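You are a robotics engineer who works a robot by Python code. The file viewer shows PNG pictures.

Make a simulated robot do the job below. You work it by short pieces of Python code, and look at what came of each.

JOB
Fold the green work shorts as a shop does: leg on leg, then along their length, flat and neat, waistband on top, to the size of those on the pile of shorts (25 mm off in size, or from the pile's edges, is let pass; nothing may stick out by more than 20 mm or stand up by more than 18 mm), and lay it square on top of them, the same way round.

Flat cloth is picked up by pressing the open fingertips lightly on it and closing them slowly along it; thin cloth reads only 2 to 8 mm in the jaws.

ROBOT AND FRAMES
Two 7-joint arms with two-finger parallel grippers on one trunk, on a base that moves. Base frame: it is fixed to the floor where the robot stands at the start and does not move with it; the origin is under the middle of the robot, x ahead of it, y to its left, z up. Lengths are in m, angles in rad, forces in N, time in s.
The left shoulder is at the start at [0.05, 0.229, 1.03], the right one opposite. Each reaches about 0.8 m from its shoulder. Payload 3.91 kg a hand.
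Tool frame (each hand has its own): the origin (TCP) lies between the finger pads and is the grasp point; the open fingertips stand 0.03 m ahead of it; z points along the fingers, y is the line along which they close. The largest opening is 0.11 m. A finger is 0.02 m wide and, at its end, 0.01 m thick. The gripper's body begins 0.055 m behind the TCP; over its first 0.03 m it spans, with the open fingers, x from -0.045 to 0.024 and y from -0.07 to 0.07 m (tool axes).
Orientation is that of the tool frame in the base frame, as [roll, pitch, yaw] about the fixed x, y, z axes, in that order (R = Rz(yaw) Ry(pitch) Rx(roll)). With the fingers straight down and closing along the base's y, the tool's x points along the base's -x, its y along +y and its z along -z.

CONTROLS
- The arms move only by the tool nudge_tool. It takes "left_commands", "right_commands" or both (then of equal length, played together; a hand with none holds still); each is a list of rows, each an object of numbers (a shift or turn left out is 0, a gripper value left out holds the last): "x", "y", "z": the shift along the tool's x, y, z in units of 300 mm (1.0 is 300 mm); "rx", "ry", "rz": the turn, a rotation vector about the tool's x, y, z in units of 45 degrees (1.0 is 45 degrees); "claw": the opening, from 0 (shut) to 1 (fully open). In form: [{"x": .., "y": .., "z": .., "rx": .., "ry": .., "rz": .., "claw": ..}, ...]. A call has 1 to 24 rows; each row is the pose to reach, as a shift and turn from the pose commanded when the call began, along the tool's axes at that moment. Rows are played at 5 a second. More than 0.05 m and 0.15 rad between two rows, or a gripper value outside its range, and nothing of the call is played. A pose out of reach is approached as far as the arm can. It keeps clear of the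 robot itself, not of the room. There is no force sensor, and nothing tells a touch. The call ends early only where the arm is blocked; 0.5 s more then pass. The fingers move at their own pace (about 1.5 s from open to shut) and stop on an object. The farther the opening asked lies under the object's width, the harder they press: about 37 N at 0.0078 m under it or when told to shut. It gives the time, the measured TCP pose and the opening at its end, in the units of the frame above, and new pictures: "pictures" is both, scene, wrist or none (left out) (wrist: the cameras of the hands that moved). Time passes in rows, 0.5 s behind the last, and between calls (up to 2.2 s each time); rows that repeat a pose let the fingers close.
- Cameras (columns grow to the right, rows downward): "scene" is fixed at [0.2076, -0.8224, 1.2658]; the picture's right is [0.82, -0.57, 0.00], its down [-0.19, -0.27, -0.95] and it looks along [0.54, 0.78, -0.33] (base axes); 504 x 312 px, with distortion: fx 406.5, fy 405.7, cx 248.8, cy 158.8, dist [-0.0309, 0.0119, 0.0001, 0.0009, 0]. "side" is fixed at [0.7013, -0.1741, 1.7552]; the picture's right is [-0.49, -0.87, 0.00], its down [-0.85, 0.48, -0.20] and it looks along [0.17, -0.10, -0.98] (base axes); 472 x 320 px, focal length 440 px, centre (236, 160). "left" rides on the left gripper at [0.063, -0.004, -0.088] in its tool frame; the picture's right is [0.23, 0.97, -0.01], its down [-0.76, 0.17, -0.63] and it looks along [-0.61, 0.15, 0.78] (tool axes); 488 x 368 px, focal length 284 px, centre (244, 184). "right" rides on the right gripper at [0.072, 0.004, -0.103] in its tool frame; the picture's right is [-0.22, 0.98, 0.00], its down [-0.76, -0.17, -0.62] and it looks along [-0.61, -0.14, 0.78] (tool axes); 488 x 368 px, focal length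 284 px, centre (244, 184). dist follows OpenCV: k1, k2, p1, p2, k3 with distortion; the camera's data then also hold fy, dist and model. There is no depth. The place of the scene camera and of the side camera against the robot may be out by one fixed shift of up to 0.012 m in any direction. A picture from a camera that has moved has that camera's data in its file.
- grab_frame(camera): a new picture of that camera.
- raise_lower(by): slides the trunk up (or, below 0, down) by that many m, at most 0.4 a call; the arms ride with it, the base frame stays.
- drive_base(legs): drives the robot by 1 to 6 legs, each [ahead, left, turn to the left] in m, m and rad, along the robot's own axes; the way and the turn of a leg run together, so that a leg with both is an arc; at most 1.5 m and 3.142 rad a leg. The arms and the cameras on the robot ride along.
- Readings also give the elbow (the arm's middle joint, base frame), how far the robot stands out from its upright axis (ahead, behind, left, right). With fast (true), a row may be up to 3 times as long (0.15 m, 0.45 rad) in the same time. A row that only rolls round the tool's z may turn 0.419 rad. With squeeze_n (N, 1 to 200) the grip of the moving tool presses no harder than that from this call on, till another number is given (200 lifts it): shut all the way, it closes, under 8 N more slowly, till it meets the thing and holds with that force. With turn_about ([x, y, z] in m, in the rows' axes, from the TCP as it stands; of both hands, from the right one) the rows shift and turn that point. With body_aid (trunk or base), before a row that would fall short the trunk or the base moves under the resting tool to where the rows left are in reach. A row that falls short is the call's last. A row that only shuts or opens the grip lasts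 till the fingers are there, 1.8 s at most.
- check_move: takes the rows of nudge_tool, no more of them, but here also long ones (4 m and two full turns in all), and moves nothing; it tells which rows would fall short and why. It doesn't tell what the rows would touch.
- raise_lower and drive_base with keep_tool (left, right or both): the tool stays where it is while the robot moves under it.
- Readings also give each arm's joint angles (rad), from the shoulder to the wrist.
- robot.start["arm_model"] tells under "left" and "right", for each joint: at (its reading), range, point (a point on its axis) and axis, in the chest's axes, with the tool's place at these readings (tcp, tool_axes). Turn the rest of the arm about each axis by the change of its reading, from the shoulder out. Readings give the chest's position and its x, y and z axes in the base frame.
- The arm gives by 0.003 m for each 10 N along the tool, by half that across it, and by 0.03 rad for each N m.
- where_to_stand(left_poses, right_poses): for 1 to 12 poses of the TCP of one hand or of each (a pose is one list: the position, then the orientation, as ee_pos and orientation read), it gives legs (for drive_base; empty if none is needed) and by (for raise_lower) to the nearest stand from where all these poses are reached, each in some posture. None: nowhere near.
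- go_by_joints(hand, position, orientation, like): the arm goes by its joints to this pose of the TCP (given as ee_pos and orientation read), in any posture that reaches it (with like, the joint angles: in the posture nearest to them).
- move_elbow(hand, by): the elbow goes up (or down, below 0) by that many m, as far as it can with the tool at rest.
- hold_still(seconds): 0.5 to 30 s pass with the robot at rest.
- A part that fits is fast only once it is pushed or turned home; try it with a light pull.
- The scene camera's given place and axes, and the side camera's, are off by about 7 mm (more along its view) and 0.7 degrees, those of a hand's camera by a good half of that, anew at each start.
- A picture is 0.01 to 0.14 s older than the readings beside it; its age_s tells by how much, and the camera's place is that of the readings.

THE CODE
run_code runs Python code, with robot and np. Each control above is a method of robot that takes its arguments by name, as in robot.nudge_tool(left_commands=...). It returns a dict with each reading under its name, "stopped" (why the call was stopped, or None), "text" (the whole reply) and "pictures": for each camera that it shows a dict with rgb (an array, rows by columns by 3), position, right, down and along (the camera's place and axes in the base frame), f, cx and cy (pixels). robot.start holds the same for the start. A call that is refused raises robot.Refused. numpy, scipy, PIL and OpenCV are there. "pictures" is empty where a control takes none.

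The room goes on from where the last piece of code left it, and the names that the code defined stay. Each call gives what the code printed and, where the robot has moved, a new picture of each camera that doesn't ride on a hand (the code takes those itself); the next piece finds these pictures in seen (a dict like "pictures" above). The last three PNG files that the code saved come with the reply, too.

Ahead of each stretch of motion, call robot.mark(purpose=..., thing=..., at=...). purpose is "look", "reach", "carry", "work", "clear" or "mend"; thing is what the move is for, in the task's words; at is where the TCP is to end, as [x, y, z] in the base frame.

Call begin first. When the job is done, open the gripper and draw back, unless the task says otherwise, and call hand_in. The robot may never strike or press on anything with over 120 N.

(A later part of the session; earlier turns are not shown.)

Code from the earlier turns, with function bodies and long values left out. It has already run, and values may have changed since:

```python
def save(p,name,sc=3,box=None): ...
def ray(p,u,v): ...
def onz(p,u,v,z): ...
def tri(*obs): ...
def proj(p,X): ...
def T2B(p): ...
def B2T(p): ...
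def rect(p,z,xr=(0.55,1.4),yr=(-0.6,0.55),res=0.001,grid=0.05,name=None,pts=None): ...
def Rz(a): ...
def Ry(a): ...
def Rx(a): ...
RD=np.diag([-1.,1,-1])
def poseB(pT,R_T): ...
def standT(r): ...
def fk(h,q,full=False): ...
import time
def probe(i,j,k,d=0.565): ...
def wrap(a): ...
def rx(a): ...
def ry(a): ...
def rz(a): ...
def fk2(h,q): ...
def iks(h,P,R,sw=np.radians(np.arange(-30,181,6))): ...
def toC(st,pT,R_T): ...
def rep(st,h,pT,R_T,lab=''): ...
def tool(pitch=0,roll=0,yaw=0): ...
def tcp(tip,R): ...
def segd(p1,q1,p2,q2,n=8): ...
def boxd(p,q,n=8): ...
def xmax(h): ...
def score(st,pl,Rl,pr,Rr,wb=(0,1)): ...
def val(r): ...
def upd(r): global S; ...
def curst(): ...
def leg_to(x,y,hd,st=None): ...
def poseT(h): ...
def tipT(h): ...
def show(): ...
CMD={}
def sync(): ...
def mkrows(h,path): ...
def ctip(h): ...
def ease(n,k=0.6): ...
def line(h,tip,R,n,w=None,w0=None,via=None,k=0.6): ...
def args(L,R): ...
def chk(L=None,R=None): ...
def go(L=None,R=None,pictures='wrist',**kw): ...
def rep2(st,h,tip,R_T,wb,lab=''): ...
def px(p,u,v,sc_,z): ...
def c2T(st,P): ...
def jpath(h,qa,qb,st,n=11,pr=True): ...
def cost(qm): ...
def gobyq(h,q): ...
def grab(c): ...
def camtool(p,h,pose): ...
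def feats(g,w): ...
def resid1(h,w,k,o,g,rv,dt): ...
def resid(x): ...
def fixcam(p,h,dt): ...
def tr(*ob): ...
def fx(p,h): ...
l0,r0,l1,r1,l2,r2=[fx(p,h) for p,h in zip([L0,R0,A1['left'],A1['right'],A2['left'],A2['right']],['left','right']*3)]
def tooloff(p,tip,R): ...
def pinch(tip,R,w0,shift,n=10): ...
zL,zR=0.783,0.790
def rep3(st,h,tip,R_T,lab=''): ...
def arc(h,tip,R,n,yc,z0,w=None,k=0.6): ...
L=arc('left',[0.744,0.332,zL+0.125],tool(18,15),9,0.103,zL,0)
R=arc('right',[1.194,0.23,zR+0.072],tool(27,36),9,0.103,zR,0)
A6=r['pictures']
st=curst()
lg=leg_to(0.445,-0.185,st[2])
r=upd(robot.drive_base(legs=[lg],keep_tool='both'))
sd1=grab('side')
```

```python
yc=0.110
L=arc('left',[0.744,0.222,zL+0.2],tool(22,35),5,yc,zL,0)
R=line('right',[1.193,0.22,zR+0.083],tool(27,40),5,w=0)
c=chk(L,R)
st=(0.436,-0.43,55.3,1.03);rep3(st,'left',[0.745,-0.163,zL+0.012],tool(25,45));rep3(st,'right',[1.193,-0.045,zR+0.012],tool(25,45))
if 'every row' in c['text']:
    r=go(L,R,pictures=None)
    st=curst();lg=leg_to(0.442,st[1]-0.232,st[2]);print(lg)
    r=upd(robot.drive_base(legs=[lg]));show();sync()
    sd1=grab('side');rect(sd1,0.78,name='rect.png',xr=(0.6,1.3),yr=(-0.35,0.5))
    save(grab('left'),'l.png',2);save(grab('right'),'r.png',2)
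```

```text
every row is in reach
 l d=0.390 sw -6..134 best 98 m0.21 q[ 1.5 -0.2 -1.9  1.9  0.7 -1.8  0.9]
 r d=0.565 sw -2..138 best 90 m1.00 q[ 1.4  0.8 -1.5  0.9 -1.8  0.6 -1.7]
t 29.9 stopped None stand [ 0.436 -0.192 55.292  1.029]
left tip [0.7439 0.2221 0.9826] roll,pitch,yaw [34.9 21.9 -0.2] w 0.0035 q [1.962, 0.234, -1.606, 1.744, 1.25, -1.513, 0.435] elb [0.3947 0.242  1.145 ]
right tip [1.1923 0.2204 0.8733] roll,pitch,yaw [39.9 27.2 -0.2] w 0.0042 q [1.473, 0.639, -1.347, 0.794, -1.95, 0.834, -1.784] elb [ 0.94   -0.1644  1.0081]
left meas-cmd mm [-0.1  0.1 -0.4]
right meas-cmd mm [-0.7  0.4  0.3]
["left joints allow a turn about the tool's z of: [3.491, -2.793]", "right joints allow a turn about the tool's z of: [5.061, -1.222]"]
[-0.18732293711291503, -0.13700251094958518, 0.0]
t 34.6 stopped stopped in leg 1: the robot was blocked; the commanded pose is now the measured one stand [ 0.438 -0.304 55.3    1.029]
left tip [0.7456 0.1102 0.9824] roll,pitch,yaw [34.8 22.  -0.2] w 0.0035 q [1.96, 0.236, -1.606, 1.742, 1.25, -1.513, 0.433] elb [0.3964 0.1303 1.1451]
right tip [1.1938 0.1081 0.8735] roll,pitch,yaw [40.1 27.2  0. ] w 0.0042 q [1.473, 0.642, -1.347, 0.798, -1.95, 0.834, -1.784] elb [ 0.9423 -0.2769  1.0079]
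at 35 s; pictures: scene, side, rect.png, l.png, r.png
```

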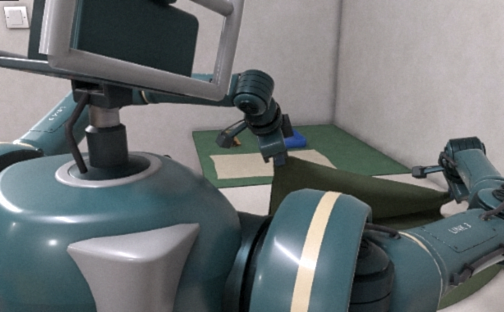

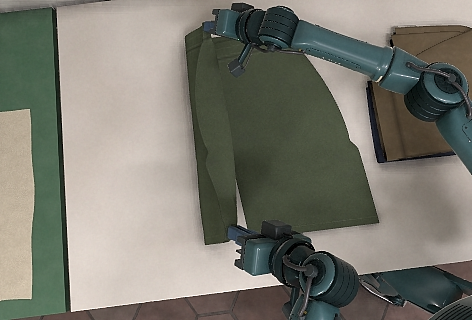

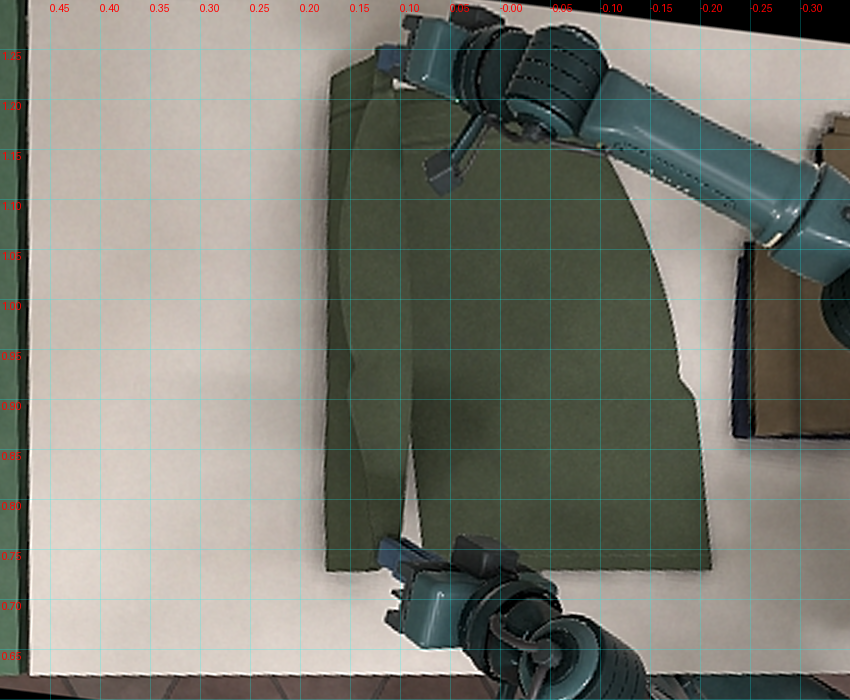

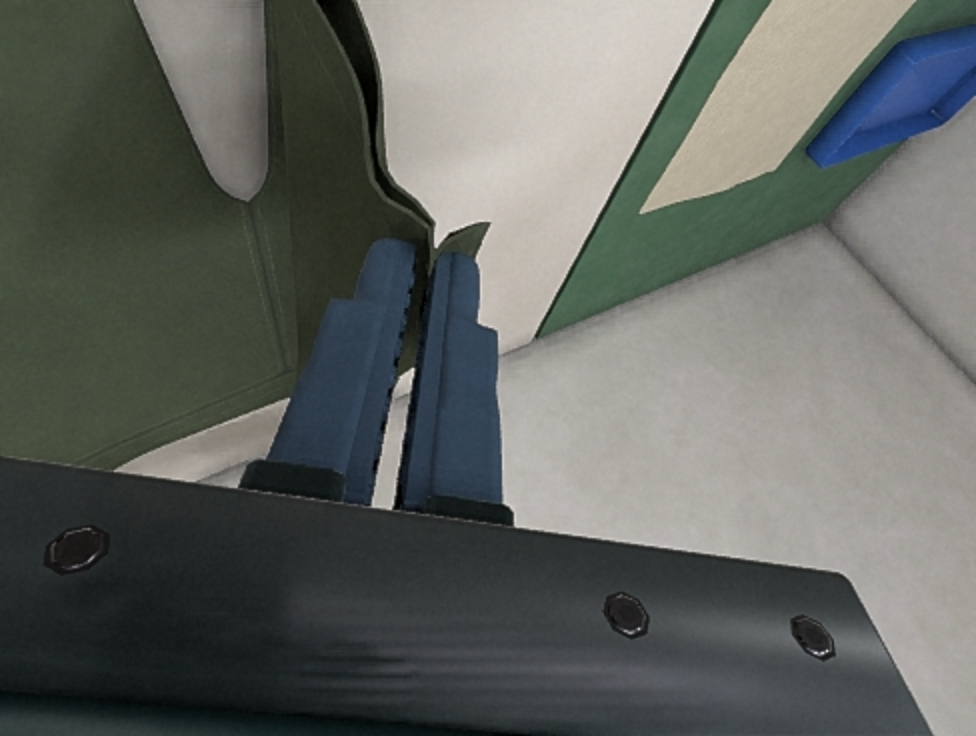

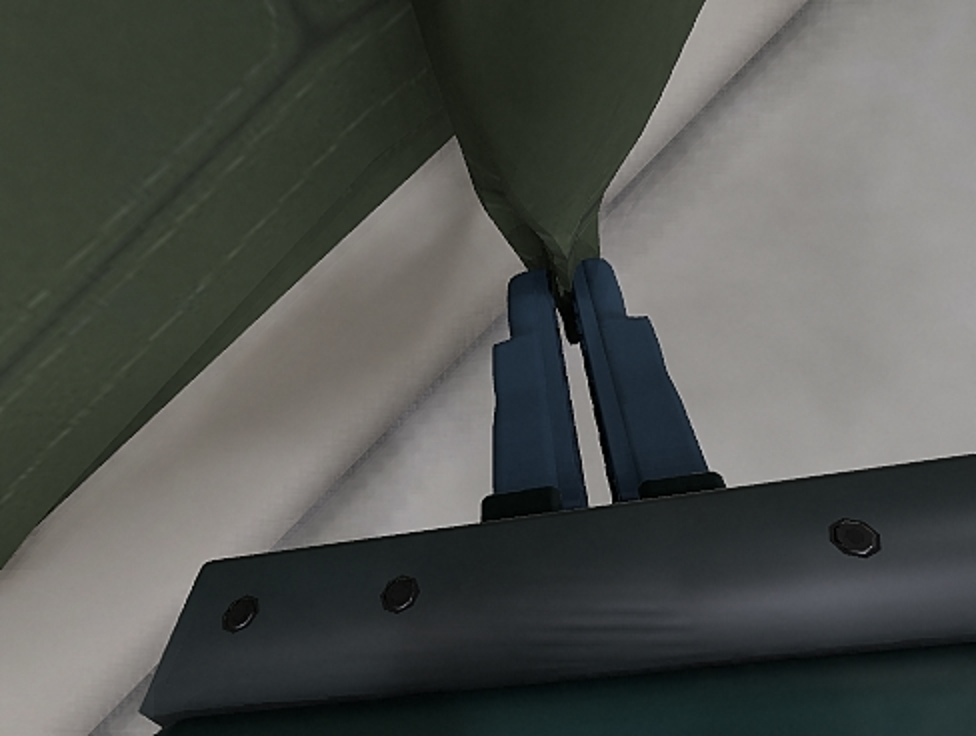

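```python
print('right legs',[px(r0,u,v,2,0.0) for u,v in [(182,47),(187,63),(212,55),(231,57),(232,78)]])
print('left legs',[px(l0,u,v,2,0.0) for u,v in [(466,151),(484,153),(498,175),(516,177)]],[px(r0,u,v,2,0.0) for u,v in [(757,165),(770,153),(803,162)]])
rect(r0,0.0,name='floor.png',xr=(0.1,1.0),yr=(-1.1,0.6),res=0.0015,grid=0.1)
save(sd1,'s.png',5,(250,230,472,320))
print(r['text'])
```

```text
right legs [array([ 0.6609, -0.7402,  0.    ]), array([ 0.6871, -0.7355,  0.    ]), array([ 0.6656, -0.6871,  0.    ]), array([ 0.6633, -0.6524,  0.    ]), array([ 0.7   , -0.6547,  0.    ])]
left legs [array([0.6715, 0.4115, 0.    ]), array([0.6536, 0.4428, 0.    ]), array([0.6726, 0.4919, 0.    ]), array([0.6542, 0.5243, 0.    ])] [array([0.6935, 0.4116, 0.    ]), array([0.666 , 0.4269, 0.    ]), array([0.6721, 0.5034, 0.    ])]
time: 34.6
left_ee_pos: [0.7147, -0.1934, 1.0052]
left_orientation: [2.497, 0.311, 2.52]
left_width: 0.0035
left_joint angles: [1.96, 0.236, -1.606, 1.742, 1.25, -1.513, 0.433]
left_elbow: [0.4161, -0.031, 1.1451]
right_ee_pos: [1.1253, -0.3668, 0.8939]
right_orientation: [2.384, 0.358, 2.43]
right_width: 0.0042
right_joint angles: [1.473, 0.642, -1.347, 0.798, -1.95, 0.834, -1.784]
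right_elbow: [0.765, -0.6159, 1.0079]
trunk travel left (down, up): [-0.249, 0.254]
robot x, y, heading: [0.291, -0.4474, 0.573]
stands out: [0.78, 0.3, 0.33, 0.46]
chest position: [0.2882, -0.4481, 1.0291]
chest axes: [[0.8402, 0.5423, 0.0001], [-0.5423, 0.8402, -0.0004], [-0.0003, 0.0003, 1.0]]
stopped in leg 1: the robot was blocked; the commanded pose is now the measured one
at 35 s; pictures: floor.png, s.png
```

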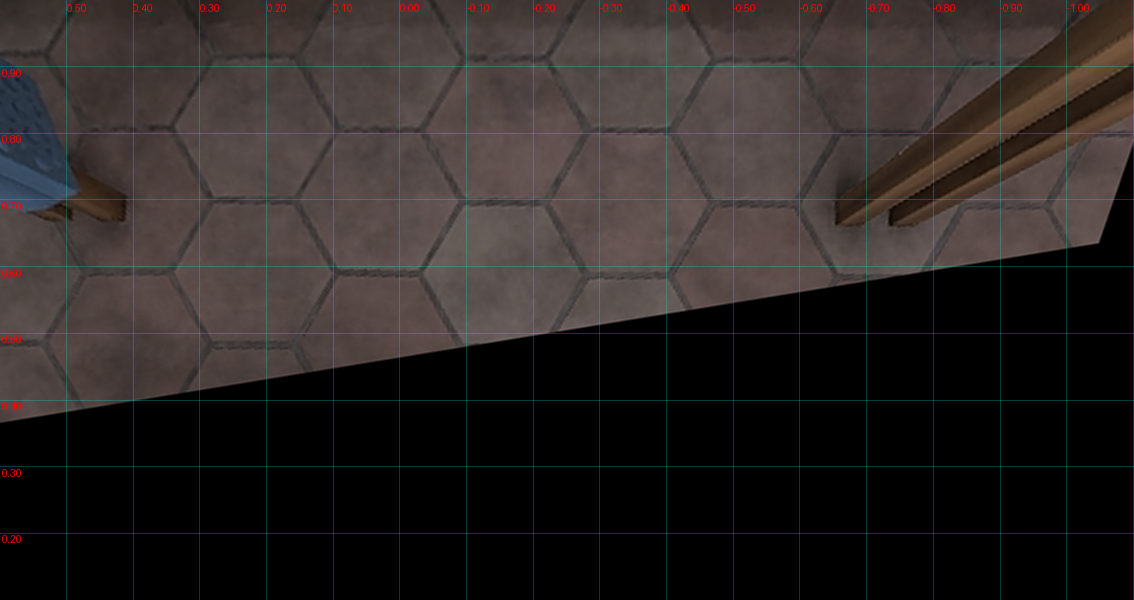

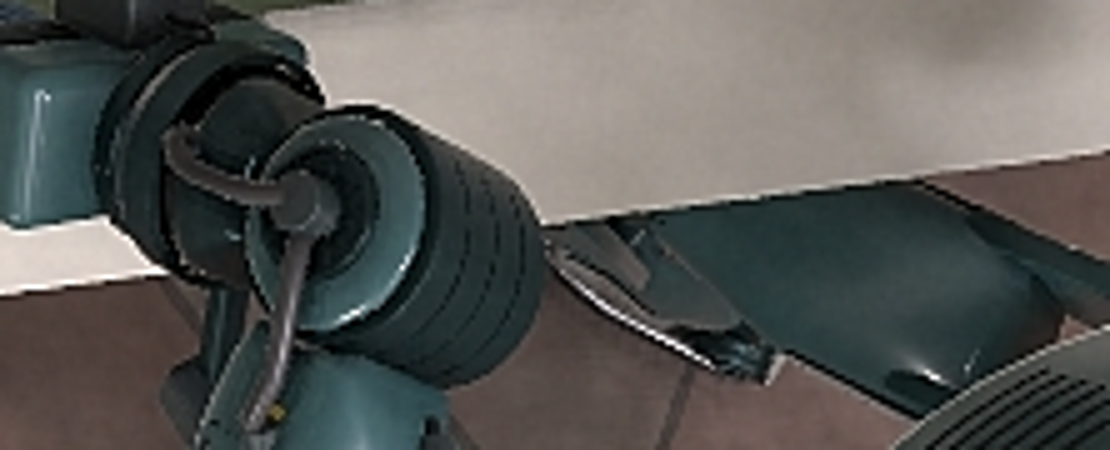

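```python
def stand_from(r,st=None):
    x,y,h,_=st or curst();h=np.radians(h)
    for a,l,t in r['legs']:
        if abs(t)<1e-6: dx,dy=a,l
        else: dx,dy=(a*np.sin(t)-l*(1-np.cos(t)))/t,(a*(1-np.cos(t))+l*np.sin(t))/t
        x+=dx*np.cos(h)-dy*np.sin(h);y+=dx*np.sin(h)+dy*np.cos(h);h+=t
    return np.array([x,y,np.degrees(h)])
def probeT(x,y,h,d=0.575,z=1.03):
    out={}
    for hand,sg in [('left',1),('right',-1)]:
        sh=np.array([x,y,z])+Rz(h)@np.array([0.05,0.229*sg,0]);ps=[]
        for az in [-20*sg,30*sg,80*sg,110*sg]:
            w=sh+Rz(h+az)@np.array([d,0,0]);R=Rz(h+az)@Ry(-45)@RD
            ps.append(poseB(w+0.19*R[:,2],R))
        out[hand+'_poses']=ps
    r=robot.where_to_stand(**out)
    return stand_from(r) if r.get('legs') is not None else None
st=curst();MAP=[]
t0=time.time()
for k in (0,-1,-2,-3,-4,-5,-6):
    h=st[2]+15*k;row=[]
    for i in range(-6,3):
        for j in range(-5,6):
            p=np.array(st[:2])+(Rz(st[2])@np.array([0.075*i,0.075*j,0]))[:2]
            if 0.24<p[0]<0.53 and -0.62<p[1]<-0.22:
                g=probeT(p[0],p[1],h);ok=g is not None and np.linalg.norm(g[:2]-p)<0.02 and abs(g[2]-h)<3
                MAP.append((p[0],p[1],h,ok))
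    print(round(h),'free',[(round(a,3),round(b,3)) for a,b,c,o in np.array(MAP).tolist() if c==h and o],time.time()-t0)
```

```text
55 free [(0.328, -0.593), (0.267, -0.551), (0.371, -0.532), (0.309, -0.489), (0.248, -0.446), (0.352, -0.427), (0.29, -0.385), (0.395, -0.366), (0.333, -0.323), (0.272, -0.28), (0.438, -0.304), (0.376, -0.261)] 6.210596323013306
40 free [(0.328, -0.593), (0.267, -0.551), (0.371, -0.532), (0.309, -0.489), (0.248, -0.446), (0.352, -0.427), (0.29, -0.385), (0.395, -0.366), (0.333, -0.323), (0.272, -0.28), (0.376, -0.261)] 12.430172204971313
25 free [(0.328, -0.593), (0.267, -0.551), (0.371, -0.532), (0.309, -0.489), (0.248, -0.446), (0.352, -0.427), (0.29, -0.385), (0.395, -0.366), (0.333, -0.323), (0.272, -0.28), (0.438, -0.304), (0.376, -0.261)] 18.51526117324829
10 free [] 24.172595262527466
-5 free [(0.328, -0.593), (0.267, -0.551), (0.371, -0.532), (0.309, -0.489), (0.248, -0.446), (0.352, -0.427), (0.29, -0.385), (0.456, -0.408), (0.395, -0.366), (0.333, -0.323), (0.272, -0.28), (0.438, -0.304), (0.376, -0.261), (0.48, -0.242)] 30.559313535690308
-20 free [] 36.72784996032715
-35 free [(0.328, -0.593), (0.267, -0.551), (0.371, -0.532), (0.309, -0.489), (0.248, -0.446), (0.352, -0.427), (0.29, -0.385), (0.395, -0.366), (0.333, -0.323), (0.272, -0.28), (0.376, -0.261)] 43.01151204109192
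at 35 s; pictures: scene, side
```

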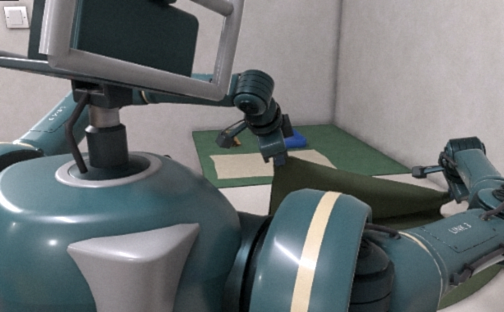

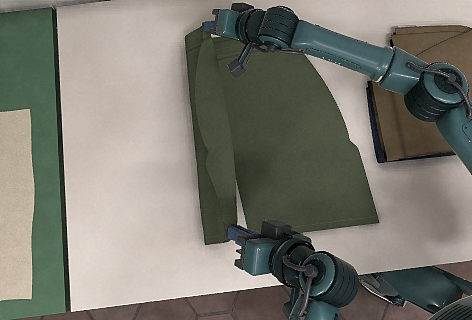

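```python
import os
print(os.getcwd(),sorted(os.listdir('.'))[:80])
print([(round(a,3),round(b,3)) for a,b,c,o in np.array(MAP).tolist() if abs(c-55.3)<1 and not o])
im=sd1['rgb'].astype(float)
g=(255*(im/255)**0.55).astype(np.uint8)
save(g,'s.png',8,(330,250,472,320))
for z in (0.05,0.15,0.3,0.45,0.6):
    st=curst();f=lambda u,v:np.round((Rz(st[2]).T@(px(sd1,u,v,1,z)-np.array([st[0],st[1],0])))[:2],3)
    print(z,[f(u,v) for u,v in [(360,277),(395,304),(404,302),(432,266),(470,282),(438,312)]])
```

```text
/workdir/runs/start0 ['.link', '.mark', '.new', '.shown', 'floor.png', 'l.png', 'l0.png', 'now.json', 'pics', 'printed.txt', 'r.png', 'r0.png', 'rect.png', 'rect0.png', 'rect1.png', 'rect2.png', 's.png', 'scene0.png', 'side0.png', 'z1.png', 'z2.png', 'z3.png']
[(0.494, -0.617), (0.433, -0.574), (0.475, -0.513), (0.414, -0.47), (0.518, -0.451), (0.456, -0.408), (0.499, -0.347), (0.48, -0.242)]
0.05 [array([ 0.033, -0.115]), array([-0.123, -0.087]), array([-0.149, -0.109]), array([-0.191, -0.278]), array([-0.34, -0.29]), array([-0.275, -0.135])]
0.15 [array([ 0.06 , -0.107]), array([-0.086, -0.081]), array([-0.112, -0.102]), array([-0.151, -0.261]), array([-0.291, -0.273]), array([-0.23 , -0.127])]
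0.3 [array([ 0.101, -0.097]), array([-0.032, -0.073]), array([-0.055, -0.092]), array([-0.09 , -0.236]), array([-0.217, -0.247]), array([-0.162, -0.114])]
0.45 [array([ 0.141, -0.086]), array([ 0.022, -0.065]), array([ 0.002, -0.082]), array([-0.03 , -0.211]), array([-0.144, -0.221]), array([-0.094, -0.102])]
0.6 [array([ 0.182, -0.076]), array([ 0.077, -0.057]), array([ 0.059, -0.072]), array([ 0.031, -0.186]), array([-0.07 , -0.195]), array([-0.026, -0.089])]
at 35 s; pictures: s.png
```

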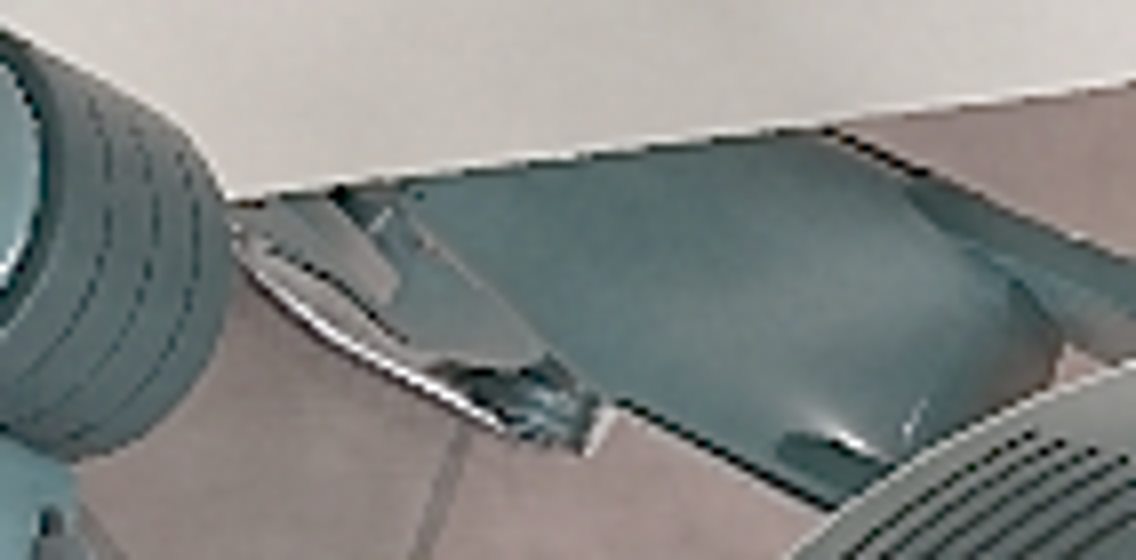

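```python
for x,ya,h in [(0.438,-0.304,55.3),(0.438,-0.304,45),(0.438,-0.304,35),(0.42,-0.33,45),(0.40,-0.37,45),(0.40,-0.37,55)]:
  for roll,pl_ in [(15,22),(15,32),(25,22),(25,32),(35,32)]:
    Rl=tool(pl_,roll);Rr=tool(27,35)
    rr=score((x,ya,h,1.03),tcp([0.745,-0.163,0.797],Rl),Rl,tcp([1.193,-0.045,0.805],Rr),Rr)
    print((x,ya,h),roll,pl_,None if rr is None else {k:float(v) for k,v in rr.items()})
```

```text
(0.438, -0.304, 55.3) 15 22 {'dl': 0.395, 'dr': 0.502, 'ml': 0.15, 'mr': 0.91, 'cl': 0.181, 'cb': 0.1}
(0.438, -0.304, 55.3) 15 32 {'dl': 0.363, 'dr': 0.502, 'ml': 0.22, 'mr': 0.91, 'cl': 0.191, 'cb': 0.085}
(0.438, -0.304, 55.3) 25 22 {'dl': 0.405, 'dr': 0.502, 'ml': 0.06, 'mr': 0.91, 'cl': 0.152, 'cb': 0.074}
(0.438, -0.304, 55.3) 25 32 {'dl': 0.372, 'dr': 0.502, 'ml': 0.13, 'mr': 0.91, 'cl': 0.166, 'cb': 0.059}
(0.438, -0.304, 55.3) 35 32 {'dl': 0.385, 'dr': 0.502, 'ml': 0.03, 'mr': 0.91, 'cl': 0.149, 'cb': 0.036}
(0.438, -0.304, 45) 15 22 {'dl': 0.369, 'dr': 0.537, 'ml': 0.27, 'mr': 0.89, 'cl': 0.216, 'cb': 0.121}
(0.438, -0.304, 45) 15 32 {'dl': 0.338, 'dr': 0.537, 'ml': 0.31, 'mr': 0.89, 'cl': 0.226, 'cb': 0.1}
(0.438, -0.304, 45) 25 22 {'dl': 0.382, 'dr': 0.537, 'ml': 0.16, 'mr': 0.89, 'cl': 0.186, 'cb': 0.098}
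(0.438, -0.304, 45) 25 32 {'dl': 0.35, 'dr': 0.537, 'ml': 0.21, 'mr': 0.89, 'cl': 0.199, 'cb': 0.079}
(0.438, -0.304, 45) 35 32 {'dl': 0.365, 'dr': 0.537, 'ml': 0.11, 'mr': 0.89, 'cl': 0.18, 'cb': 0.059}
(0.438, -0.304, 35) 15 22 {'dl': 0.342, 'dr': 0.575, 'ml': 0.38, 'mr': 0.85, 'cl': 0.232, 'cb': 0.135}
(0.438, -0.304, 35) 15 32 {'dl': 0.311, 'dr': 0.575, 'ml': 0.39, 'mr': 0.85, 'cl': 0.246, 'cb': 0.109}
(0.438, -0.304, 35) 25 22 {'dl': 0.357, 'dr': 0.575, 'ml': 0.26, 'mr': 0.85, 'cl': 0.201, 'cb': 0.115}
(0.438, -0.304, 35) 25 32 {'dl': 0.327, 'dr': 0.575, 'ml': 0.28, 'mr': 0.85, 'cl': 0.22, 'cb': 0.092}
(0.438, -0.304, 35) 35 32 {'dl': 0.344, 'dr': 0.575, 'ml': 0.17, 'mr': 0.85, 'cl': 0.2, 'cb': 0.075}
(0.42, -0.33, 45) 15 22 {'dl': 0.38, 'dr': 0.566, 'ml': 0.33, 'mr': 0.98, 'cl': 0.23, 'cb': 0.152}
(0.42, -0.33, 45) 15 32 {'dl': 0.348, 'dr': 0.566, 'ml': 0.38, 'mr': 0.98, 'cl': 0.244, 'cb': 0.131}
(0.42, -0.33, 45) 25 22 {'dl': 0.39, 'dr': 0.566, 'ml': 0.23, 'mr': 0.98, 'cl': 0.199, 'cb': 0.129}
(0.42, -0.33, 45) 25 32 {'dl': 0.358, 'dr': 0.566, 'ml': 0.28, 'mr': 0.98, 'cl': 0.217, 'cb': 0.11}
(0.42, -0.33, 45) 35 32 {'dl': 0.371, 'dr': 0.566, 'ml': 0.18, 'mr': 0.98, 'cl': 0.196, 'cb': 0.09}
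(0.4, -0.37, 45) 15 22 {'dl': 0.393, 'dr': 0.604, 'ml': 0.42, 'mr': 0.8, 'cl': 0.225, 'cb': 0.195}
(0.4, -0.37, 45) 15 32 {'dl': 0.361, 'dr': 0.604, 'ml': 0.48, 'mr': 0.8, 'cl': 0.247, 'cb': 0.174}
(0.4, -0.37, 45) 25 22 {'dl': 0.4, 'dr': 0.604, 'ml': 0.32, 'mr': 0.8, 'cl': 0.197, 'cb': 0.171}
(0.4, -0.37, 45) 25 32 {'dl': 0.367, 'dr': 0.604, 'ml': 0.39, 'mr': 0.8, 'cl': 0.222, 'cb': 0.152}
(0.4, -0.37, 45) 35 32 {'dl': 0.377, 'dr': 0.604, 'ml': 0.26, 'mr': 0.8, 'cl': 0.202, 'cb': 0.132}
(0.4, -0.37, 55) 15 22 {'dl': 0.423, 'dr': 0.569, 'ml': 0.26, 'mr': 0.98, 'cl': 0.232, 'cb': 0.177}
(0.4, -0.37, 55) 15 32 {'dl': 0.391, 'dr': 0.569, 'ml': 0.34, 'mr': 0.98, 'cl': 0.247, 'cb': 0.161}
(0.4, -0.37, 55) 25 22 {'dl': 0.427, 'dr': 0.569, 'ml': 0.17, 'mr': 0.98, 'cl': 0.201, 'cb': 0.15}
(0.4, -0.37, 55) 25 32 {'dl': 0.395, 'dr': 0.569, 'ml': 0.27, 'mr': 0.98, 'cl': 0.22, 'cb': 0.136}
(0.4, -0.37, 55) 35 32 {'dl': 0.402, 'dr': 0.569, 'ml': 0.18, 'mr': 0.98, 'cl': 0.199, 'cb': 0.113}
at 35 s; pictures: none, as the robot has not moved
```

```python
st=curst()
Rl=tool(25,35);Rr=tool(27,40)
print(score((0.417,-0.41,55.3,1.03),tcp([0.745,-0.163,0.797],Rl),Rl,tcp([1.193,-0.045,0.805],Rr),Rr))
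lg=leg_to(0.417,-0.41,st[2]);print(lg)
r=upd(robot.drive_base(legs=[lg]));show();sync()
sd1=grab('side');rect(sd1,0.78,name='rect.png',xr=(0.6,1.3),yr=(-0.35,0.5))
save(grab('left'),'l.png',2);save(grab('right'),'r.png',2)
```

```text
{'dl': np.float64(0.403), 'dr': np.float64(0.57), 'ml': np.float64(0.23), 'mr': np.float64(0.95), 'cl': np.float64(0.218), 'cb': np.float64(0.143)}
[-0.09882930076092498, -0.043461147613724695, 0.0]
t 36.2 stopped None stand [ 0.418 -0.409 55.233  1.029]
left tip [0.7269 0.0046 0.9823] roll,pitch,yaw [34.8 22.  -0.3] w 0.0035 q [1.96, 0.236, -1.606, 1.742, 1.25, -1.513, 0.433] elb [0.3771 0.0249 1.145 ]
right tip [1.1746 0.0019 0.8728] roll,pitch,yaw [40.  27.3 -0.1] w 0.0042 q [1.473, 0.642, -1.349, 0.801, -1.953, 0.833, -1.778] elb [ 0.9227 -0.3836  1.0079]
at 36 s; pictures: scene, side, rect.png, l.png, r.png
```

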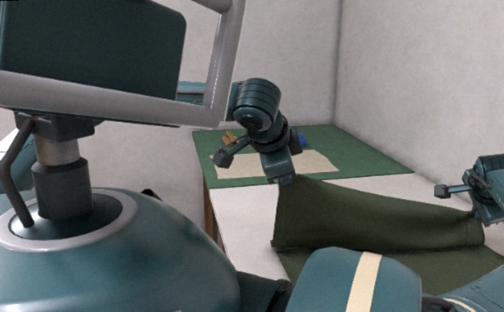

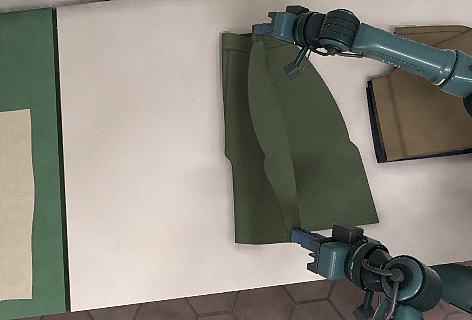

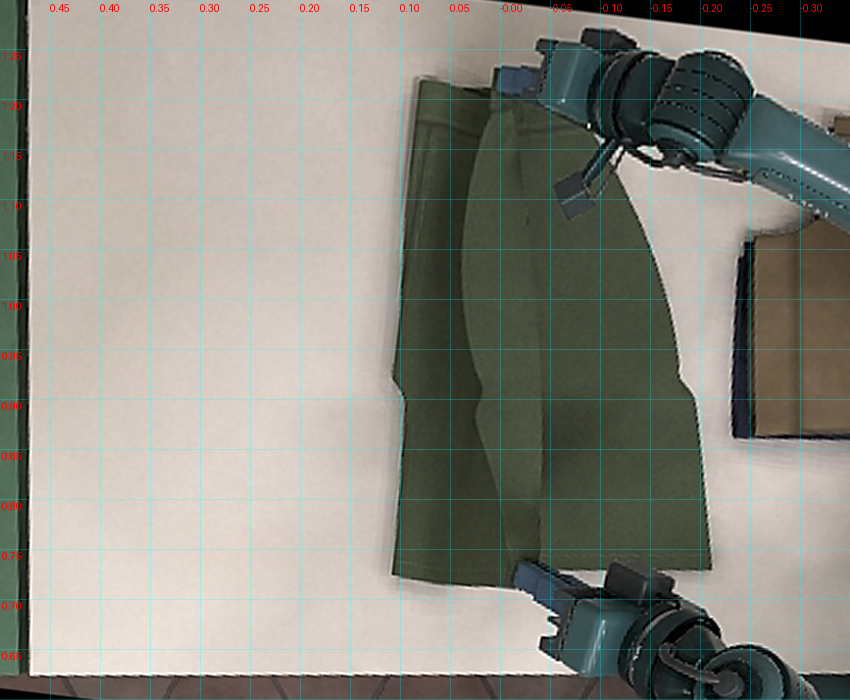

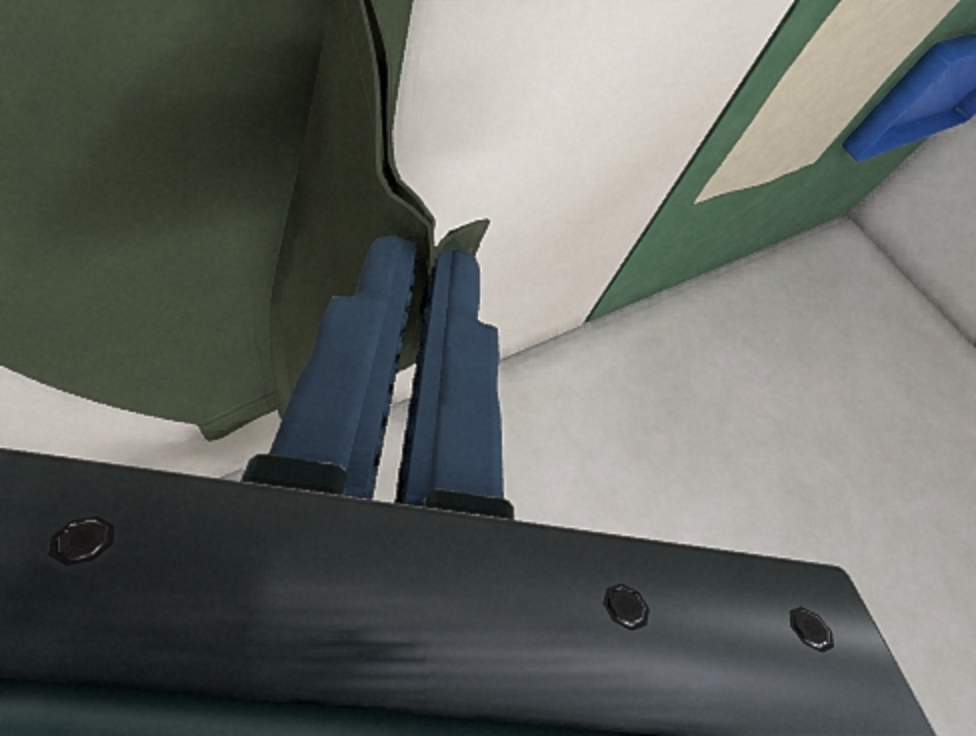

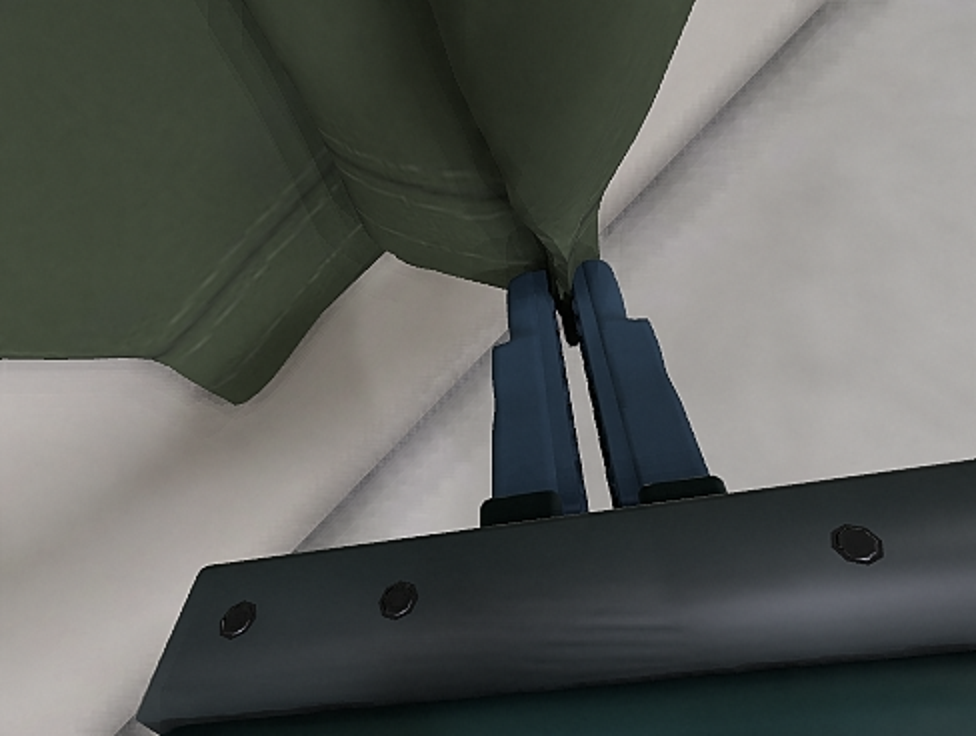

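```python
Rl=tool(24,38);Rr=tool(25,42)
L=arc('left',[0.747,-0.163,zL+0.014],Rl,9,0.11,zL,0)
R=arc('right',[1.193,-0.047,zR+0.018],Rr,9,0.11,zR,0)
c=chk(L,R)
if 'every row' in c['text']:
    r=go(L,R)
    sd1=grab('side');rect(sd1,0.78,name='rect.png',xr=(0.6,1.3),yr=(-0.35,0.3),res=0.0007)
    save(r['pictures']['left'],'l.png',2);save(r['pictures']['right'],'r.png',2)
```

```text
every row is in reach
t 38.8 stopped None stand [ 0.418 -0.41  55.233  1.028]
left tip [ 0.7466 -0.164   0.7976] roll,pitch,yaw [37.8 23.9 -0.1] w 0.0035 q [1.726, -0.257, -1.894, 1.808, 0.962, -1.571, 1.054] elb [ 0.5047 -0.0533  1.0681]
right tip [ 1.1926 -0.0484  0.8094] roll,pitch,yaw [42.2 25.1  0.1] w 0.0042 q [1.319, 0.789, -1.314, 0.892, -1.855, 0.689, -1.876] elb [ 0.9325 -0.4314  0.9761]
left meas-cmd mm [-0.4 -1.   0.6]
right meas-cmd mm [-0.4 -1.4  1.4]
["left joints allow a turn about the tool's z of: [1.92, -2.967]", "right joints allow a turn about the tool's z of: [5.061, -1.047]"]
at 39 s; pictures: scene, side, rect.png, l.png, r.png
```

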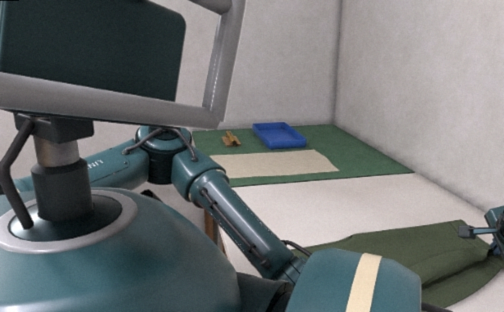

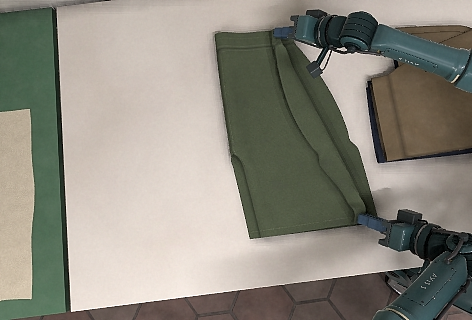

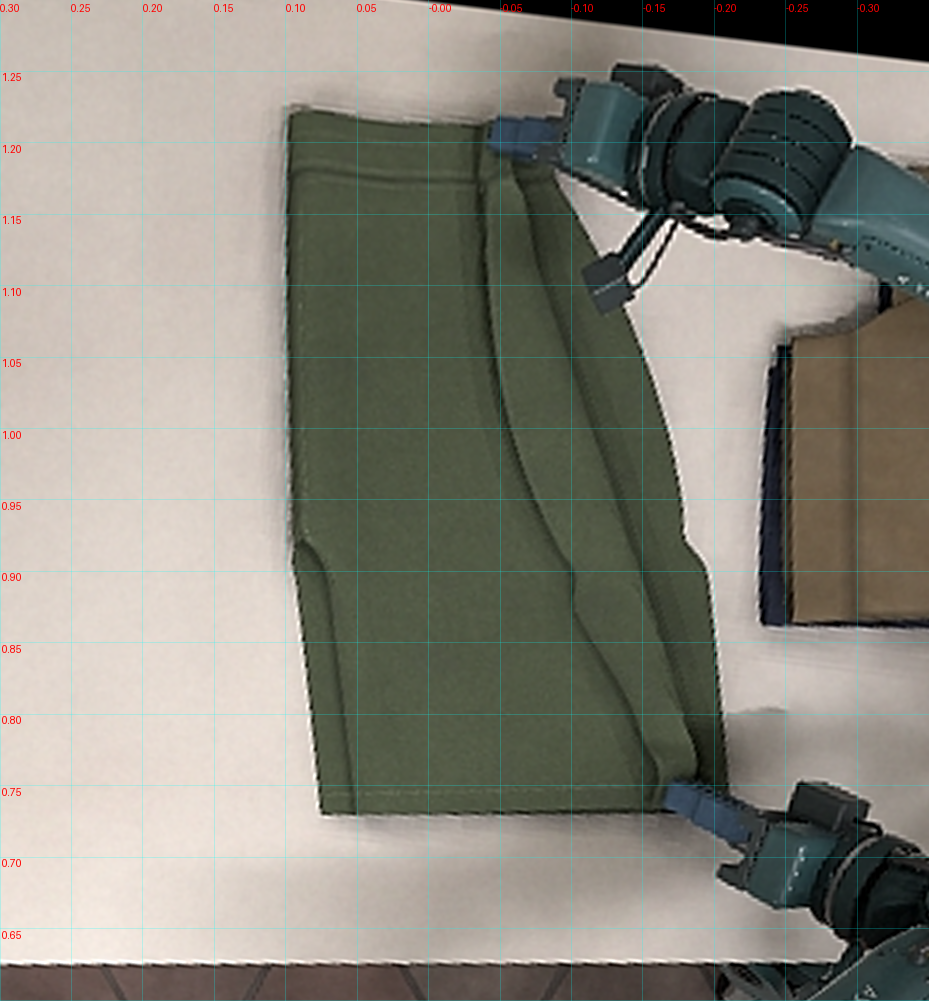

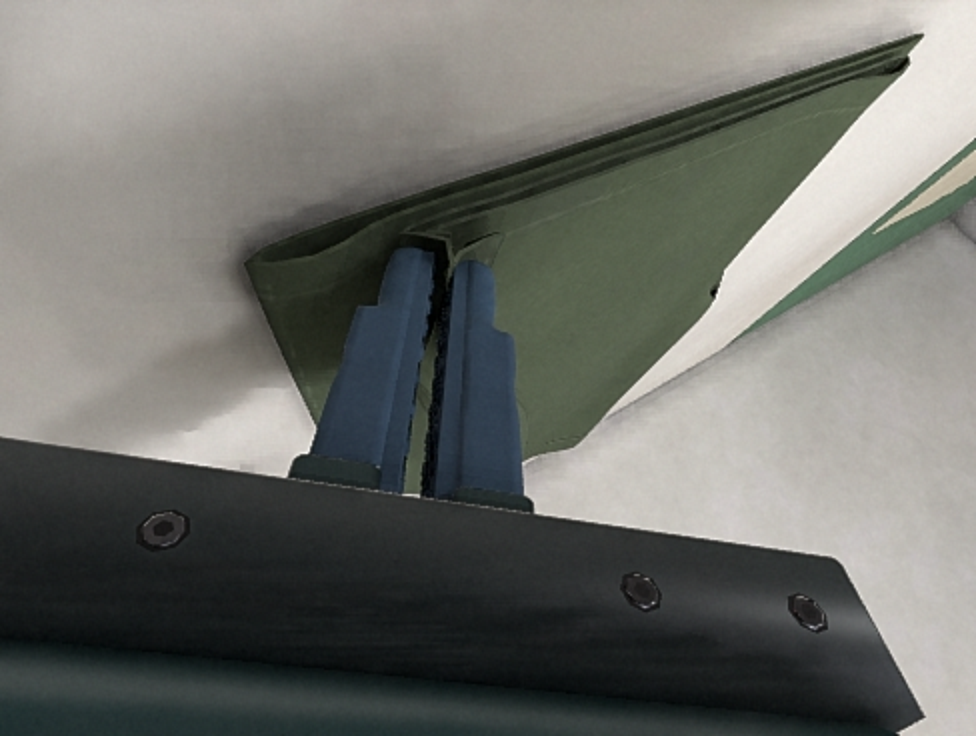

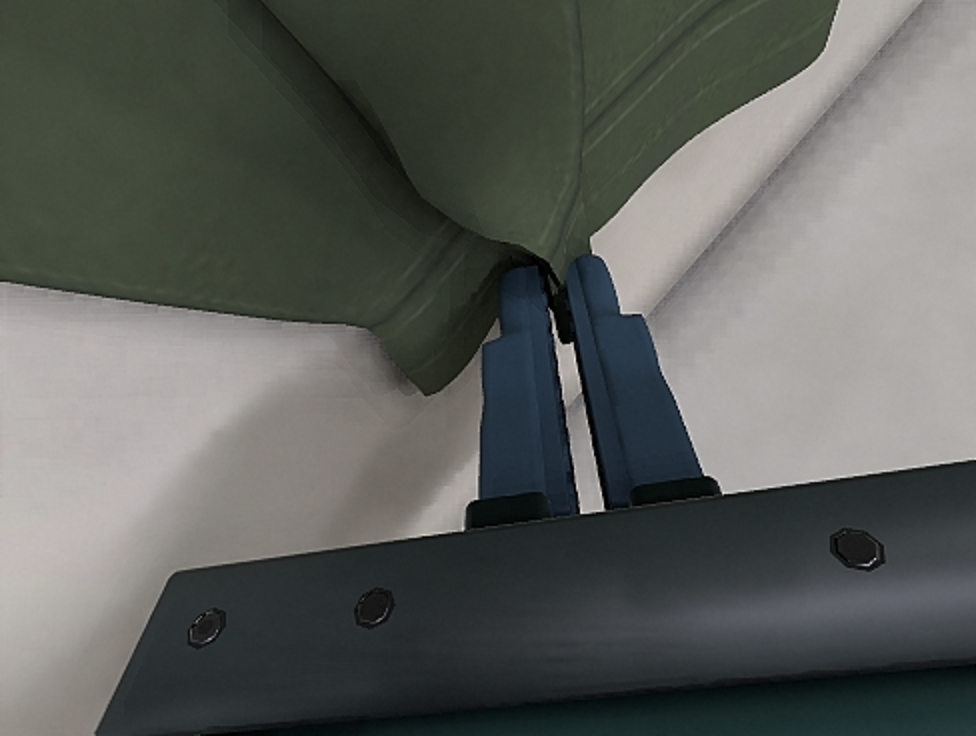

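```python
robot.mark(purpose='mend',thing='green work shorts, top leg 20 mm too far over',at=list(map(float,T2B(tcp([0.747,-0.142,zL+0.014],Rl)))))
def through(h,pts,ns,R,w):
    out=[];a=ctip(h)
    for p,n in zip(pts,ns):
        p=np.array(p,float)
        out+=[(a+(p-a)*t,R,w) for t in ease(n,0.7)];a=p
    return out
L=through('left',[[0.747,-0.095,zL+0.115],[0.747,-0.142,zL+0.014]],[5,6],Rl,0)
R=through('right',[[1.192,-0.008,zR+0.062],[1.192,-0.030,zR+0.018]],[5,6],Rr,0)
c=chk(L,R)
if 'every row' in c['text']:
    r=go(L,R)
    sd1=grab('side');rect(sd1,0.78,name='rect.png',xr=(0.6,1.3),yr=(-0.35,0.3),res=0.0007)
    save(r['pictures']['left'],'l.png',2);save(r['pictures']['right'],'r.png',2)
```

```text
every row is in reach
t 42.3 stopped None stand [ 0.418 -0.41  55.233  1.028]
left tip [ 0.7466 -0.1431  0.7977] roll,pitch,yaw [38.1 24.1 -0.2] w 0.0035 q [1.728, -0.204, -1.904, 1.819, 0.939, -1.545, 1.025] elb [ 0.4949 -0.0401  1.068 ]
right tip [ 1.1916 -0.029   0.809 ] roll,pitch,yaw [42.3 25.1  0.3] w 0.0042 q [1.335, 0.716, -1.309, 0.798, -1.847, 0.688, -1.909] elb [ 0.9266 -0.4089  0.975 ]
left meas-cmd mm [-0.4 -1.1  0.7]
right meas-cmd mm [-0.4  1.   1. ]
["left joints allow a turn about the tool's z of: [2.269, -3.142]", "right joints allow a turn about the tool's z of: [5.061, -1.047]"]
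at 42 s; pictures: scene, side, rect.png, l.png, r.png
```

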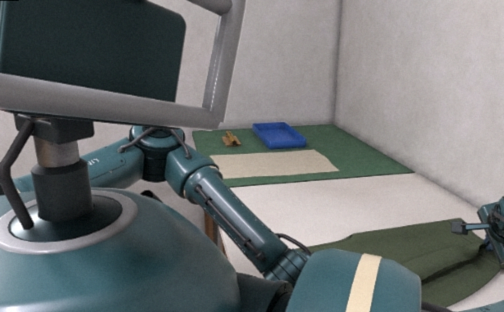

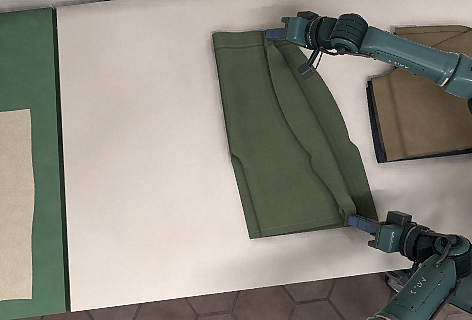

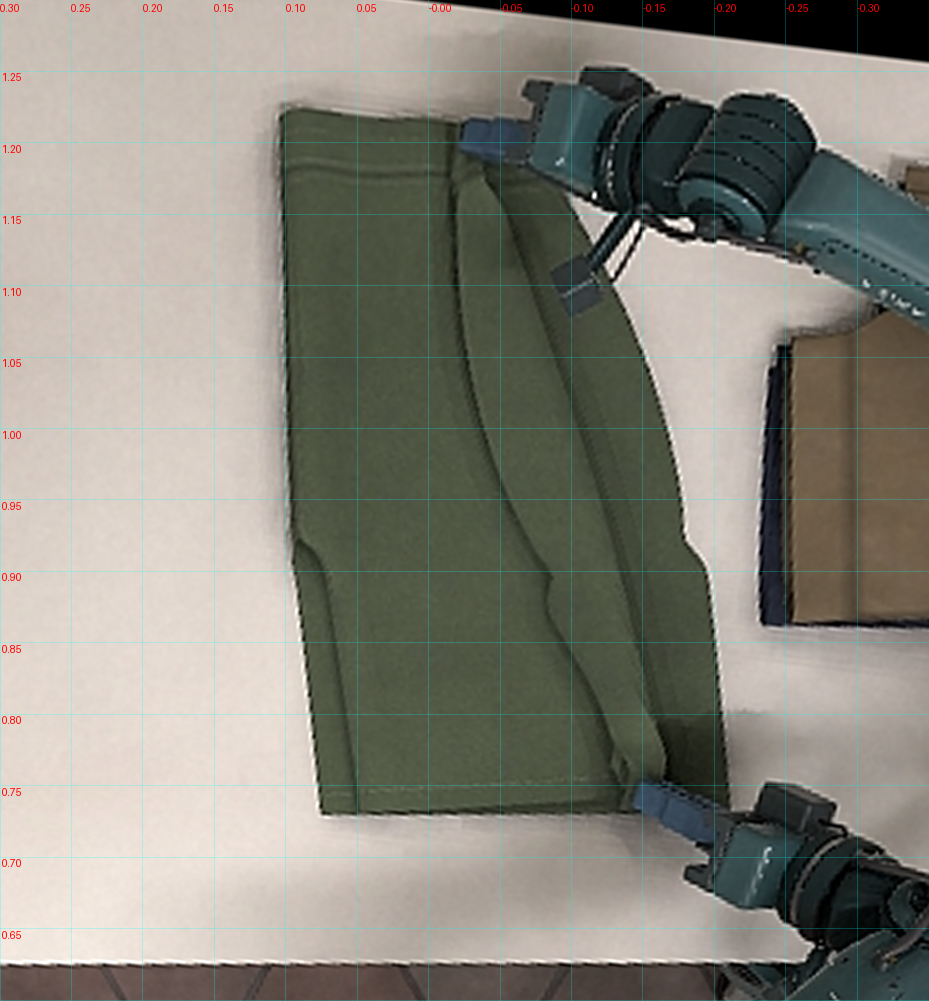

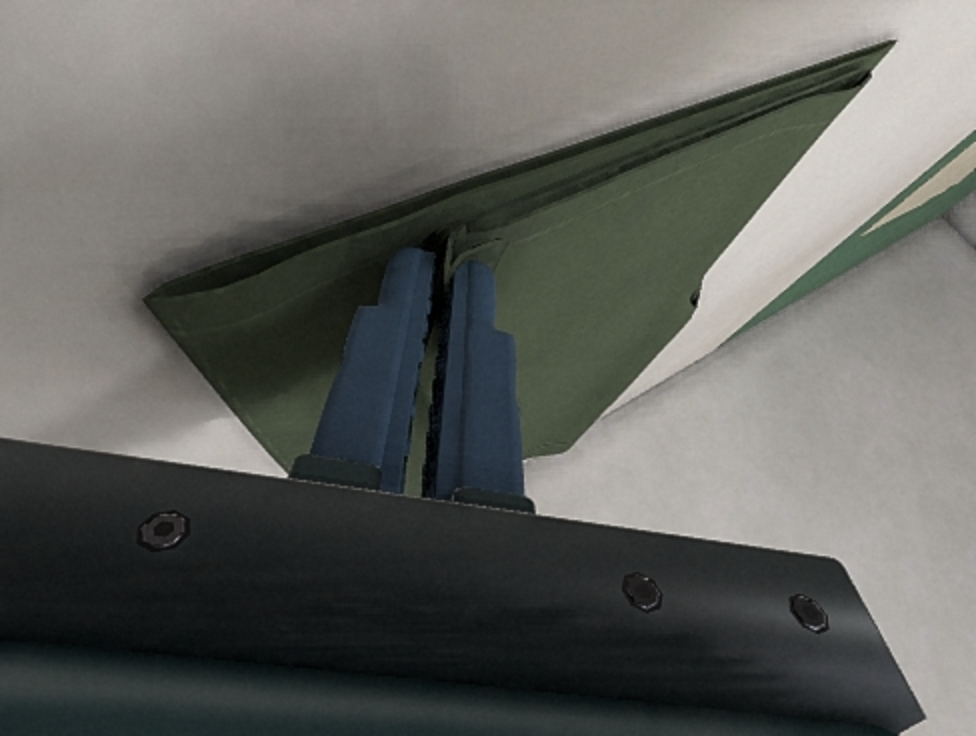

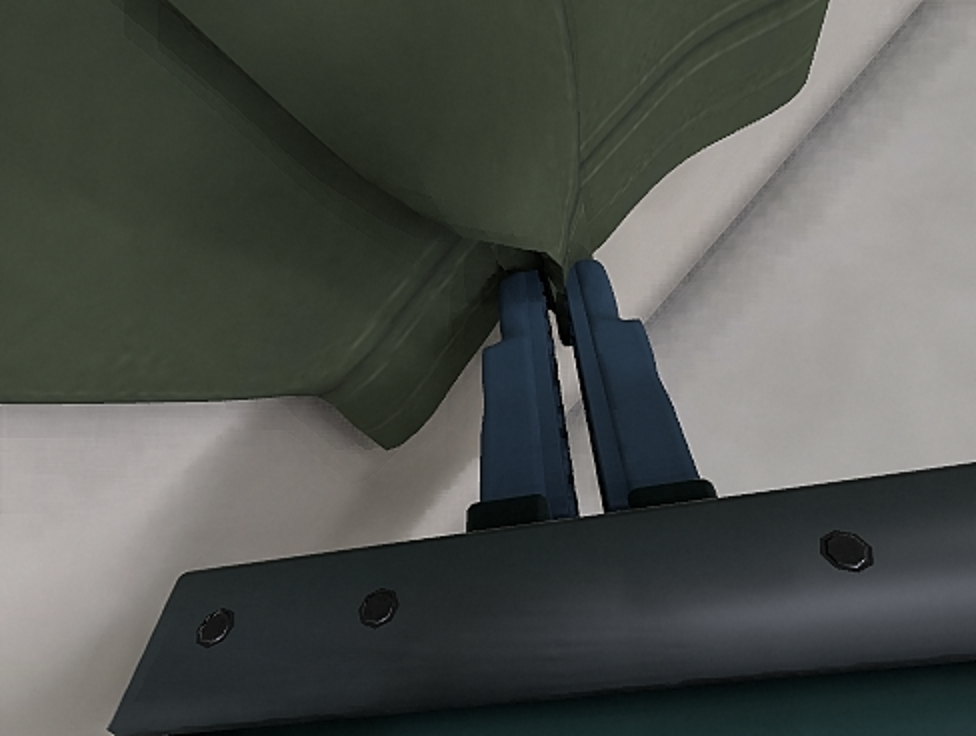

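```python
def cat(*fs):
    out=[];keep=dict(CMD)
    for f in fs:
        h,P=f();out+=P;CMD[h]=(tcp(P[-1][0],P[-1][1]),P[-1][1])
    CMD.update(keep);return out
L=line('left',[0.749,0.095,zL+0.225],tool(22,30),11,w=0,via=[0.748,-0.07,zL+0.17])
R=line('right',[1.186,0.02,zR+0.108],tool(29,44),11,w=0,via=[1.19,-0.012,zR+0.075])
c=chk(L,R)
if 'every row' in c['text']:
    r=go(L,R,pictures='both')
    sd1=grab('side');rect(sd1,0.78,name='rect.png',xr=(0.6,1.3),yr=(-0.35,0.3),res=0.0007)
    save(r['pictures']['left'],'l.png',2);save(r['pictures']['right'],'r.png',2)
```

```text
every row is in reach
t 44.9 stopped None stand [ 0.418 -0.41  55.233  1.028]
left tip [0.7487 0.0944 1.0074] roll,pitch,yaw [29.9 22.  -0.1] w 0.0035 q [1.941, 0.258, -1.593, 1.393, 1.349, -1.396, 0.093] elb [0.3711 0.029  1.1379]
right tip [1.1864 0.0208 0.8982] roll,pitch,yaw [43.9 28.7 -0.1] w 0.0042 q [1.506, 0.567, -1.325, 0.661, -1.927, 0.78, -1.834] elb [ 0.9127 -0.3619  1.016 ]
left meas-cmd mm [-0.3 -0.6 -0.6]
right meas-cmd mm [0.4 0.8 0.2]
["left joints allow a turn about the tool's z of: [2.967, -2.967]", "right joints allow a turn about the tool's z of: [5.061, -1.222]"]
at 46 s; pictures: scene, side, rect.png, l.png, r.png
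```

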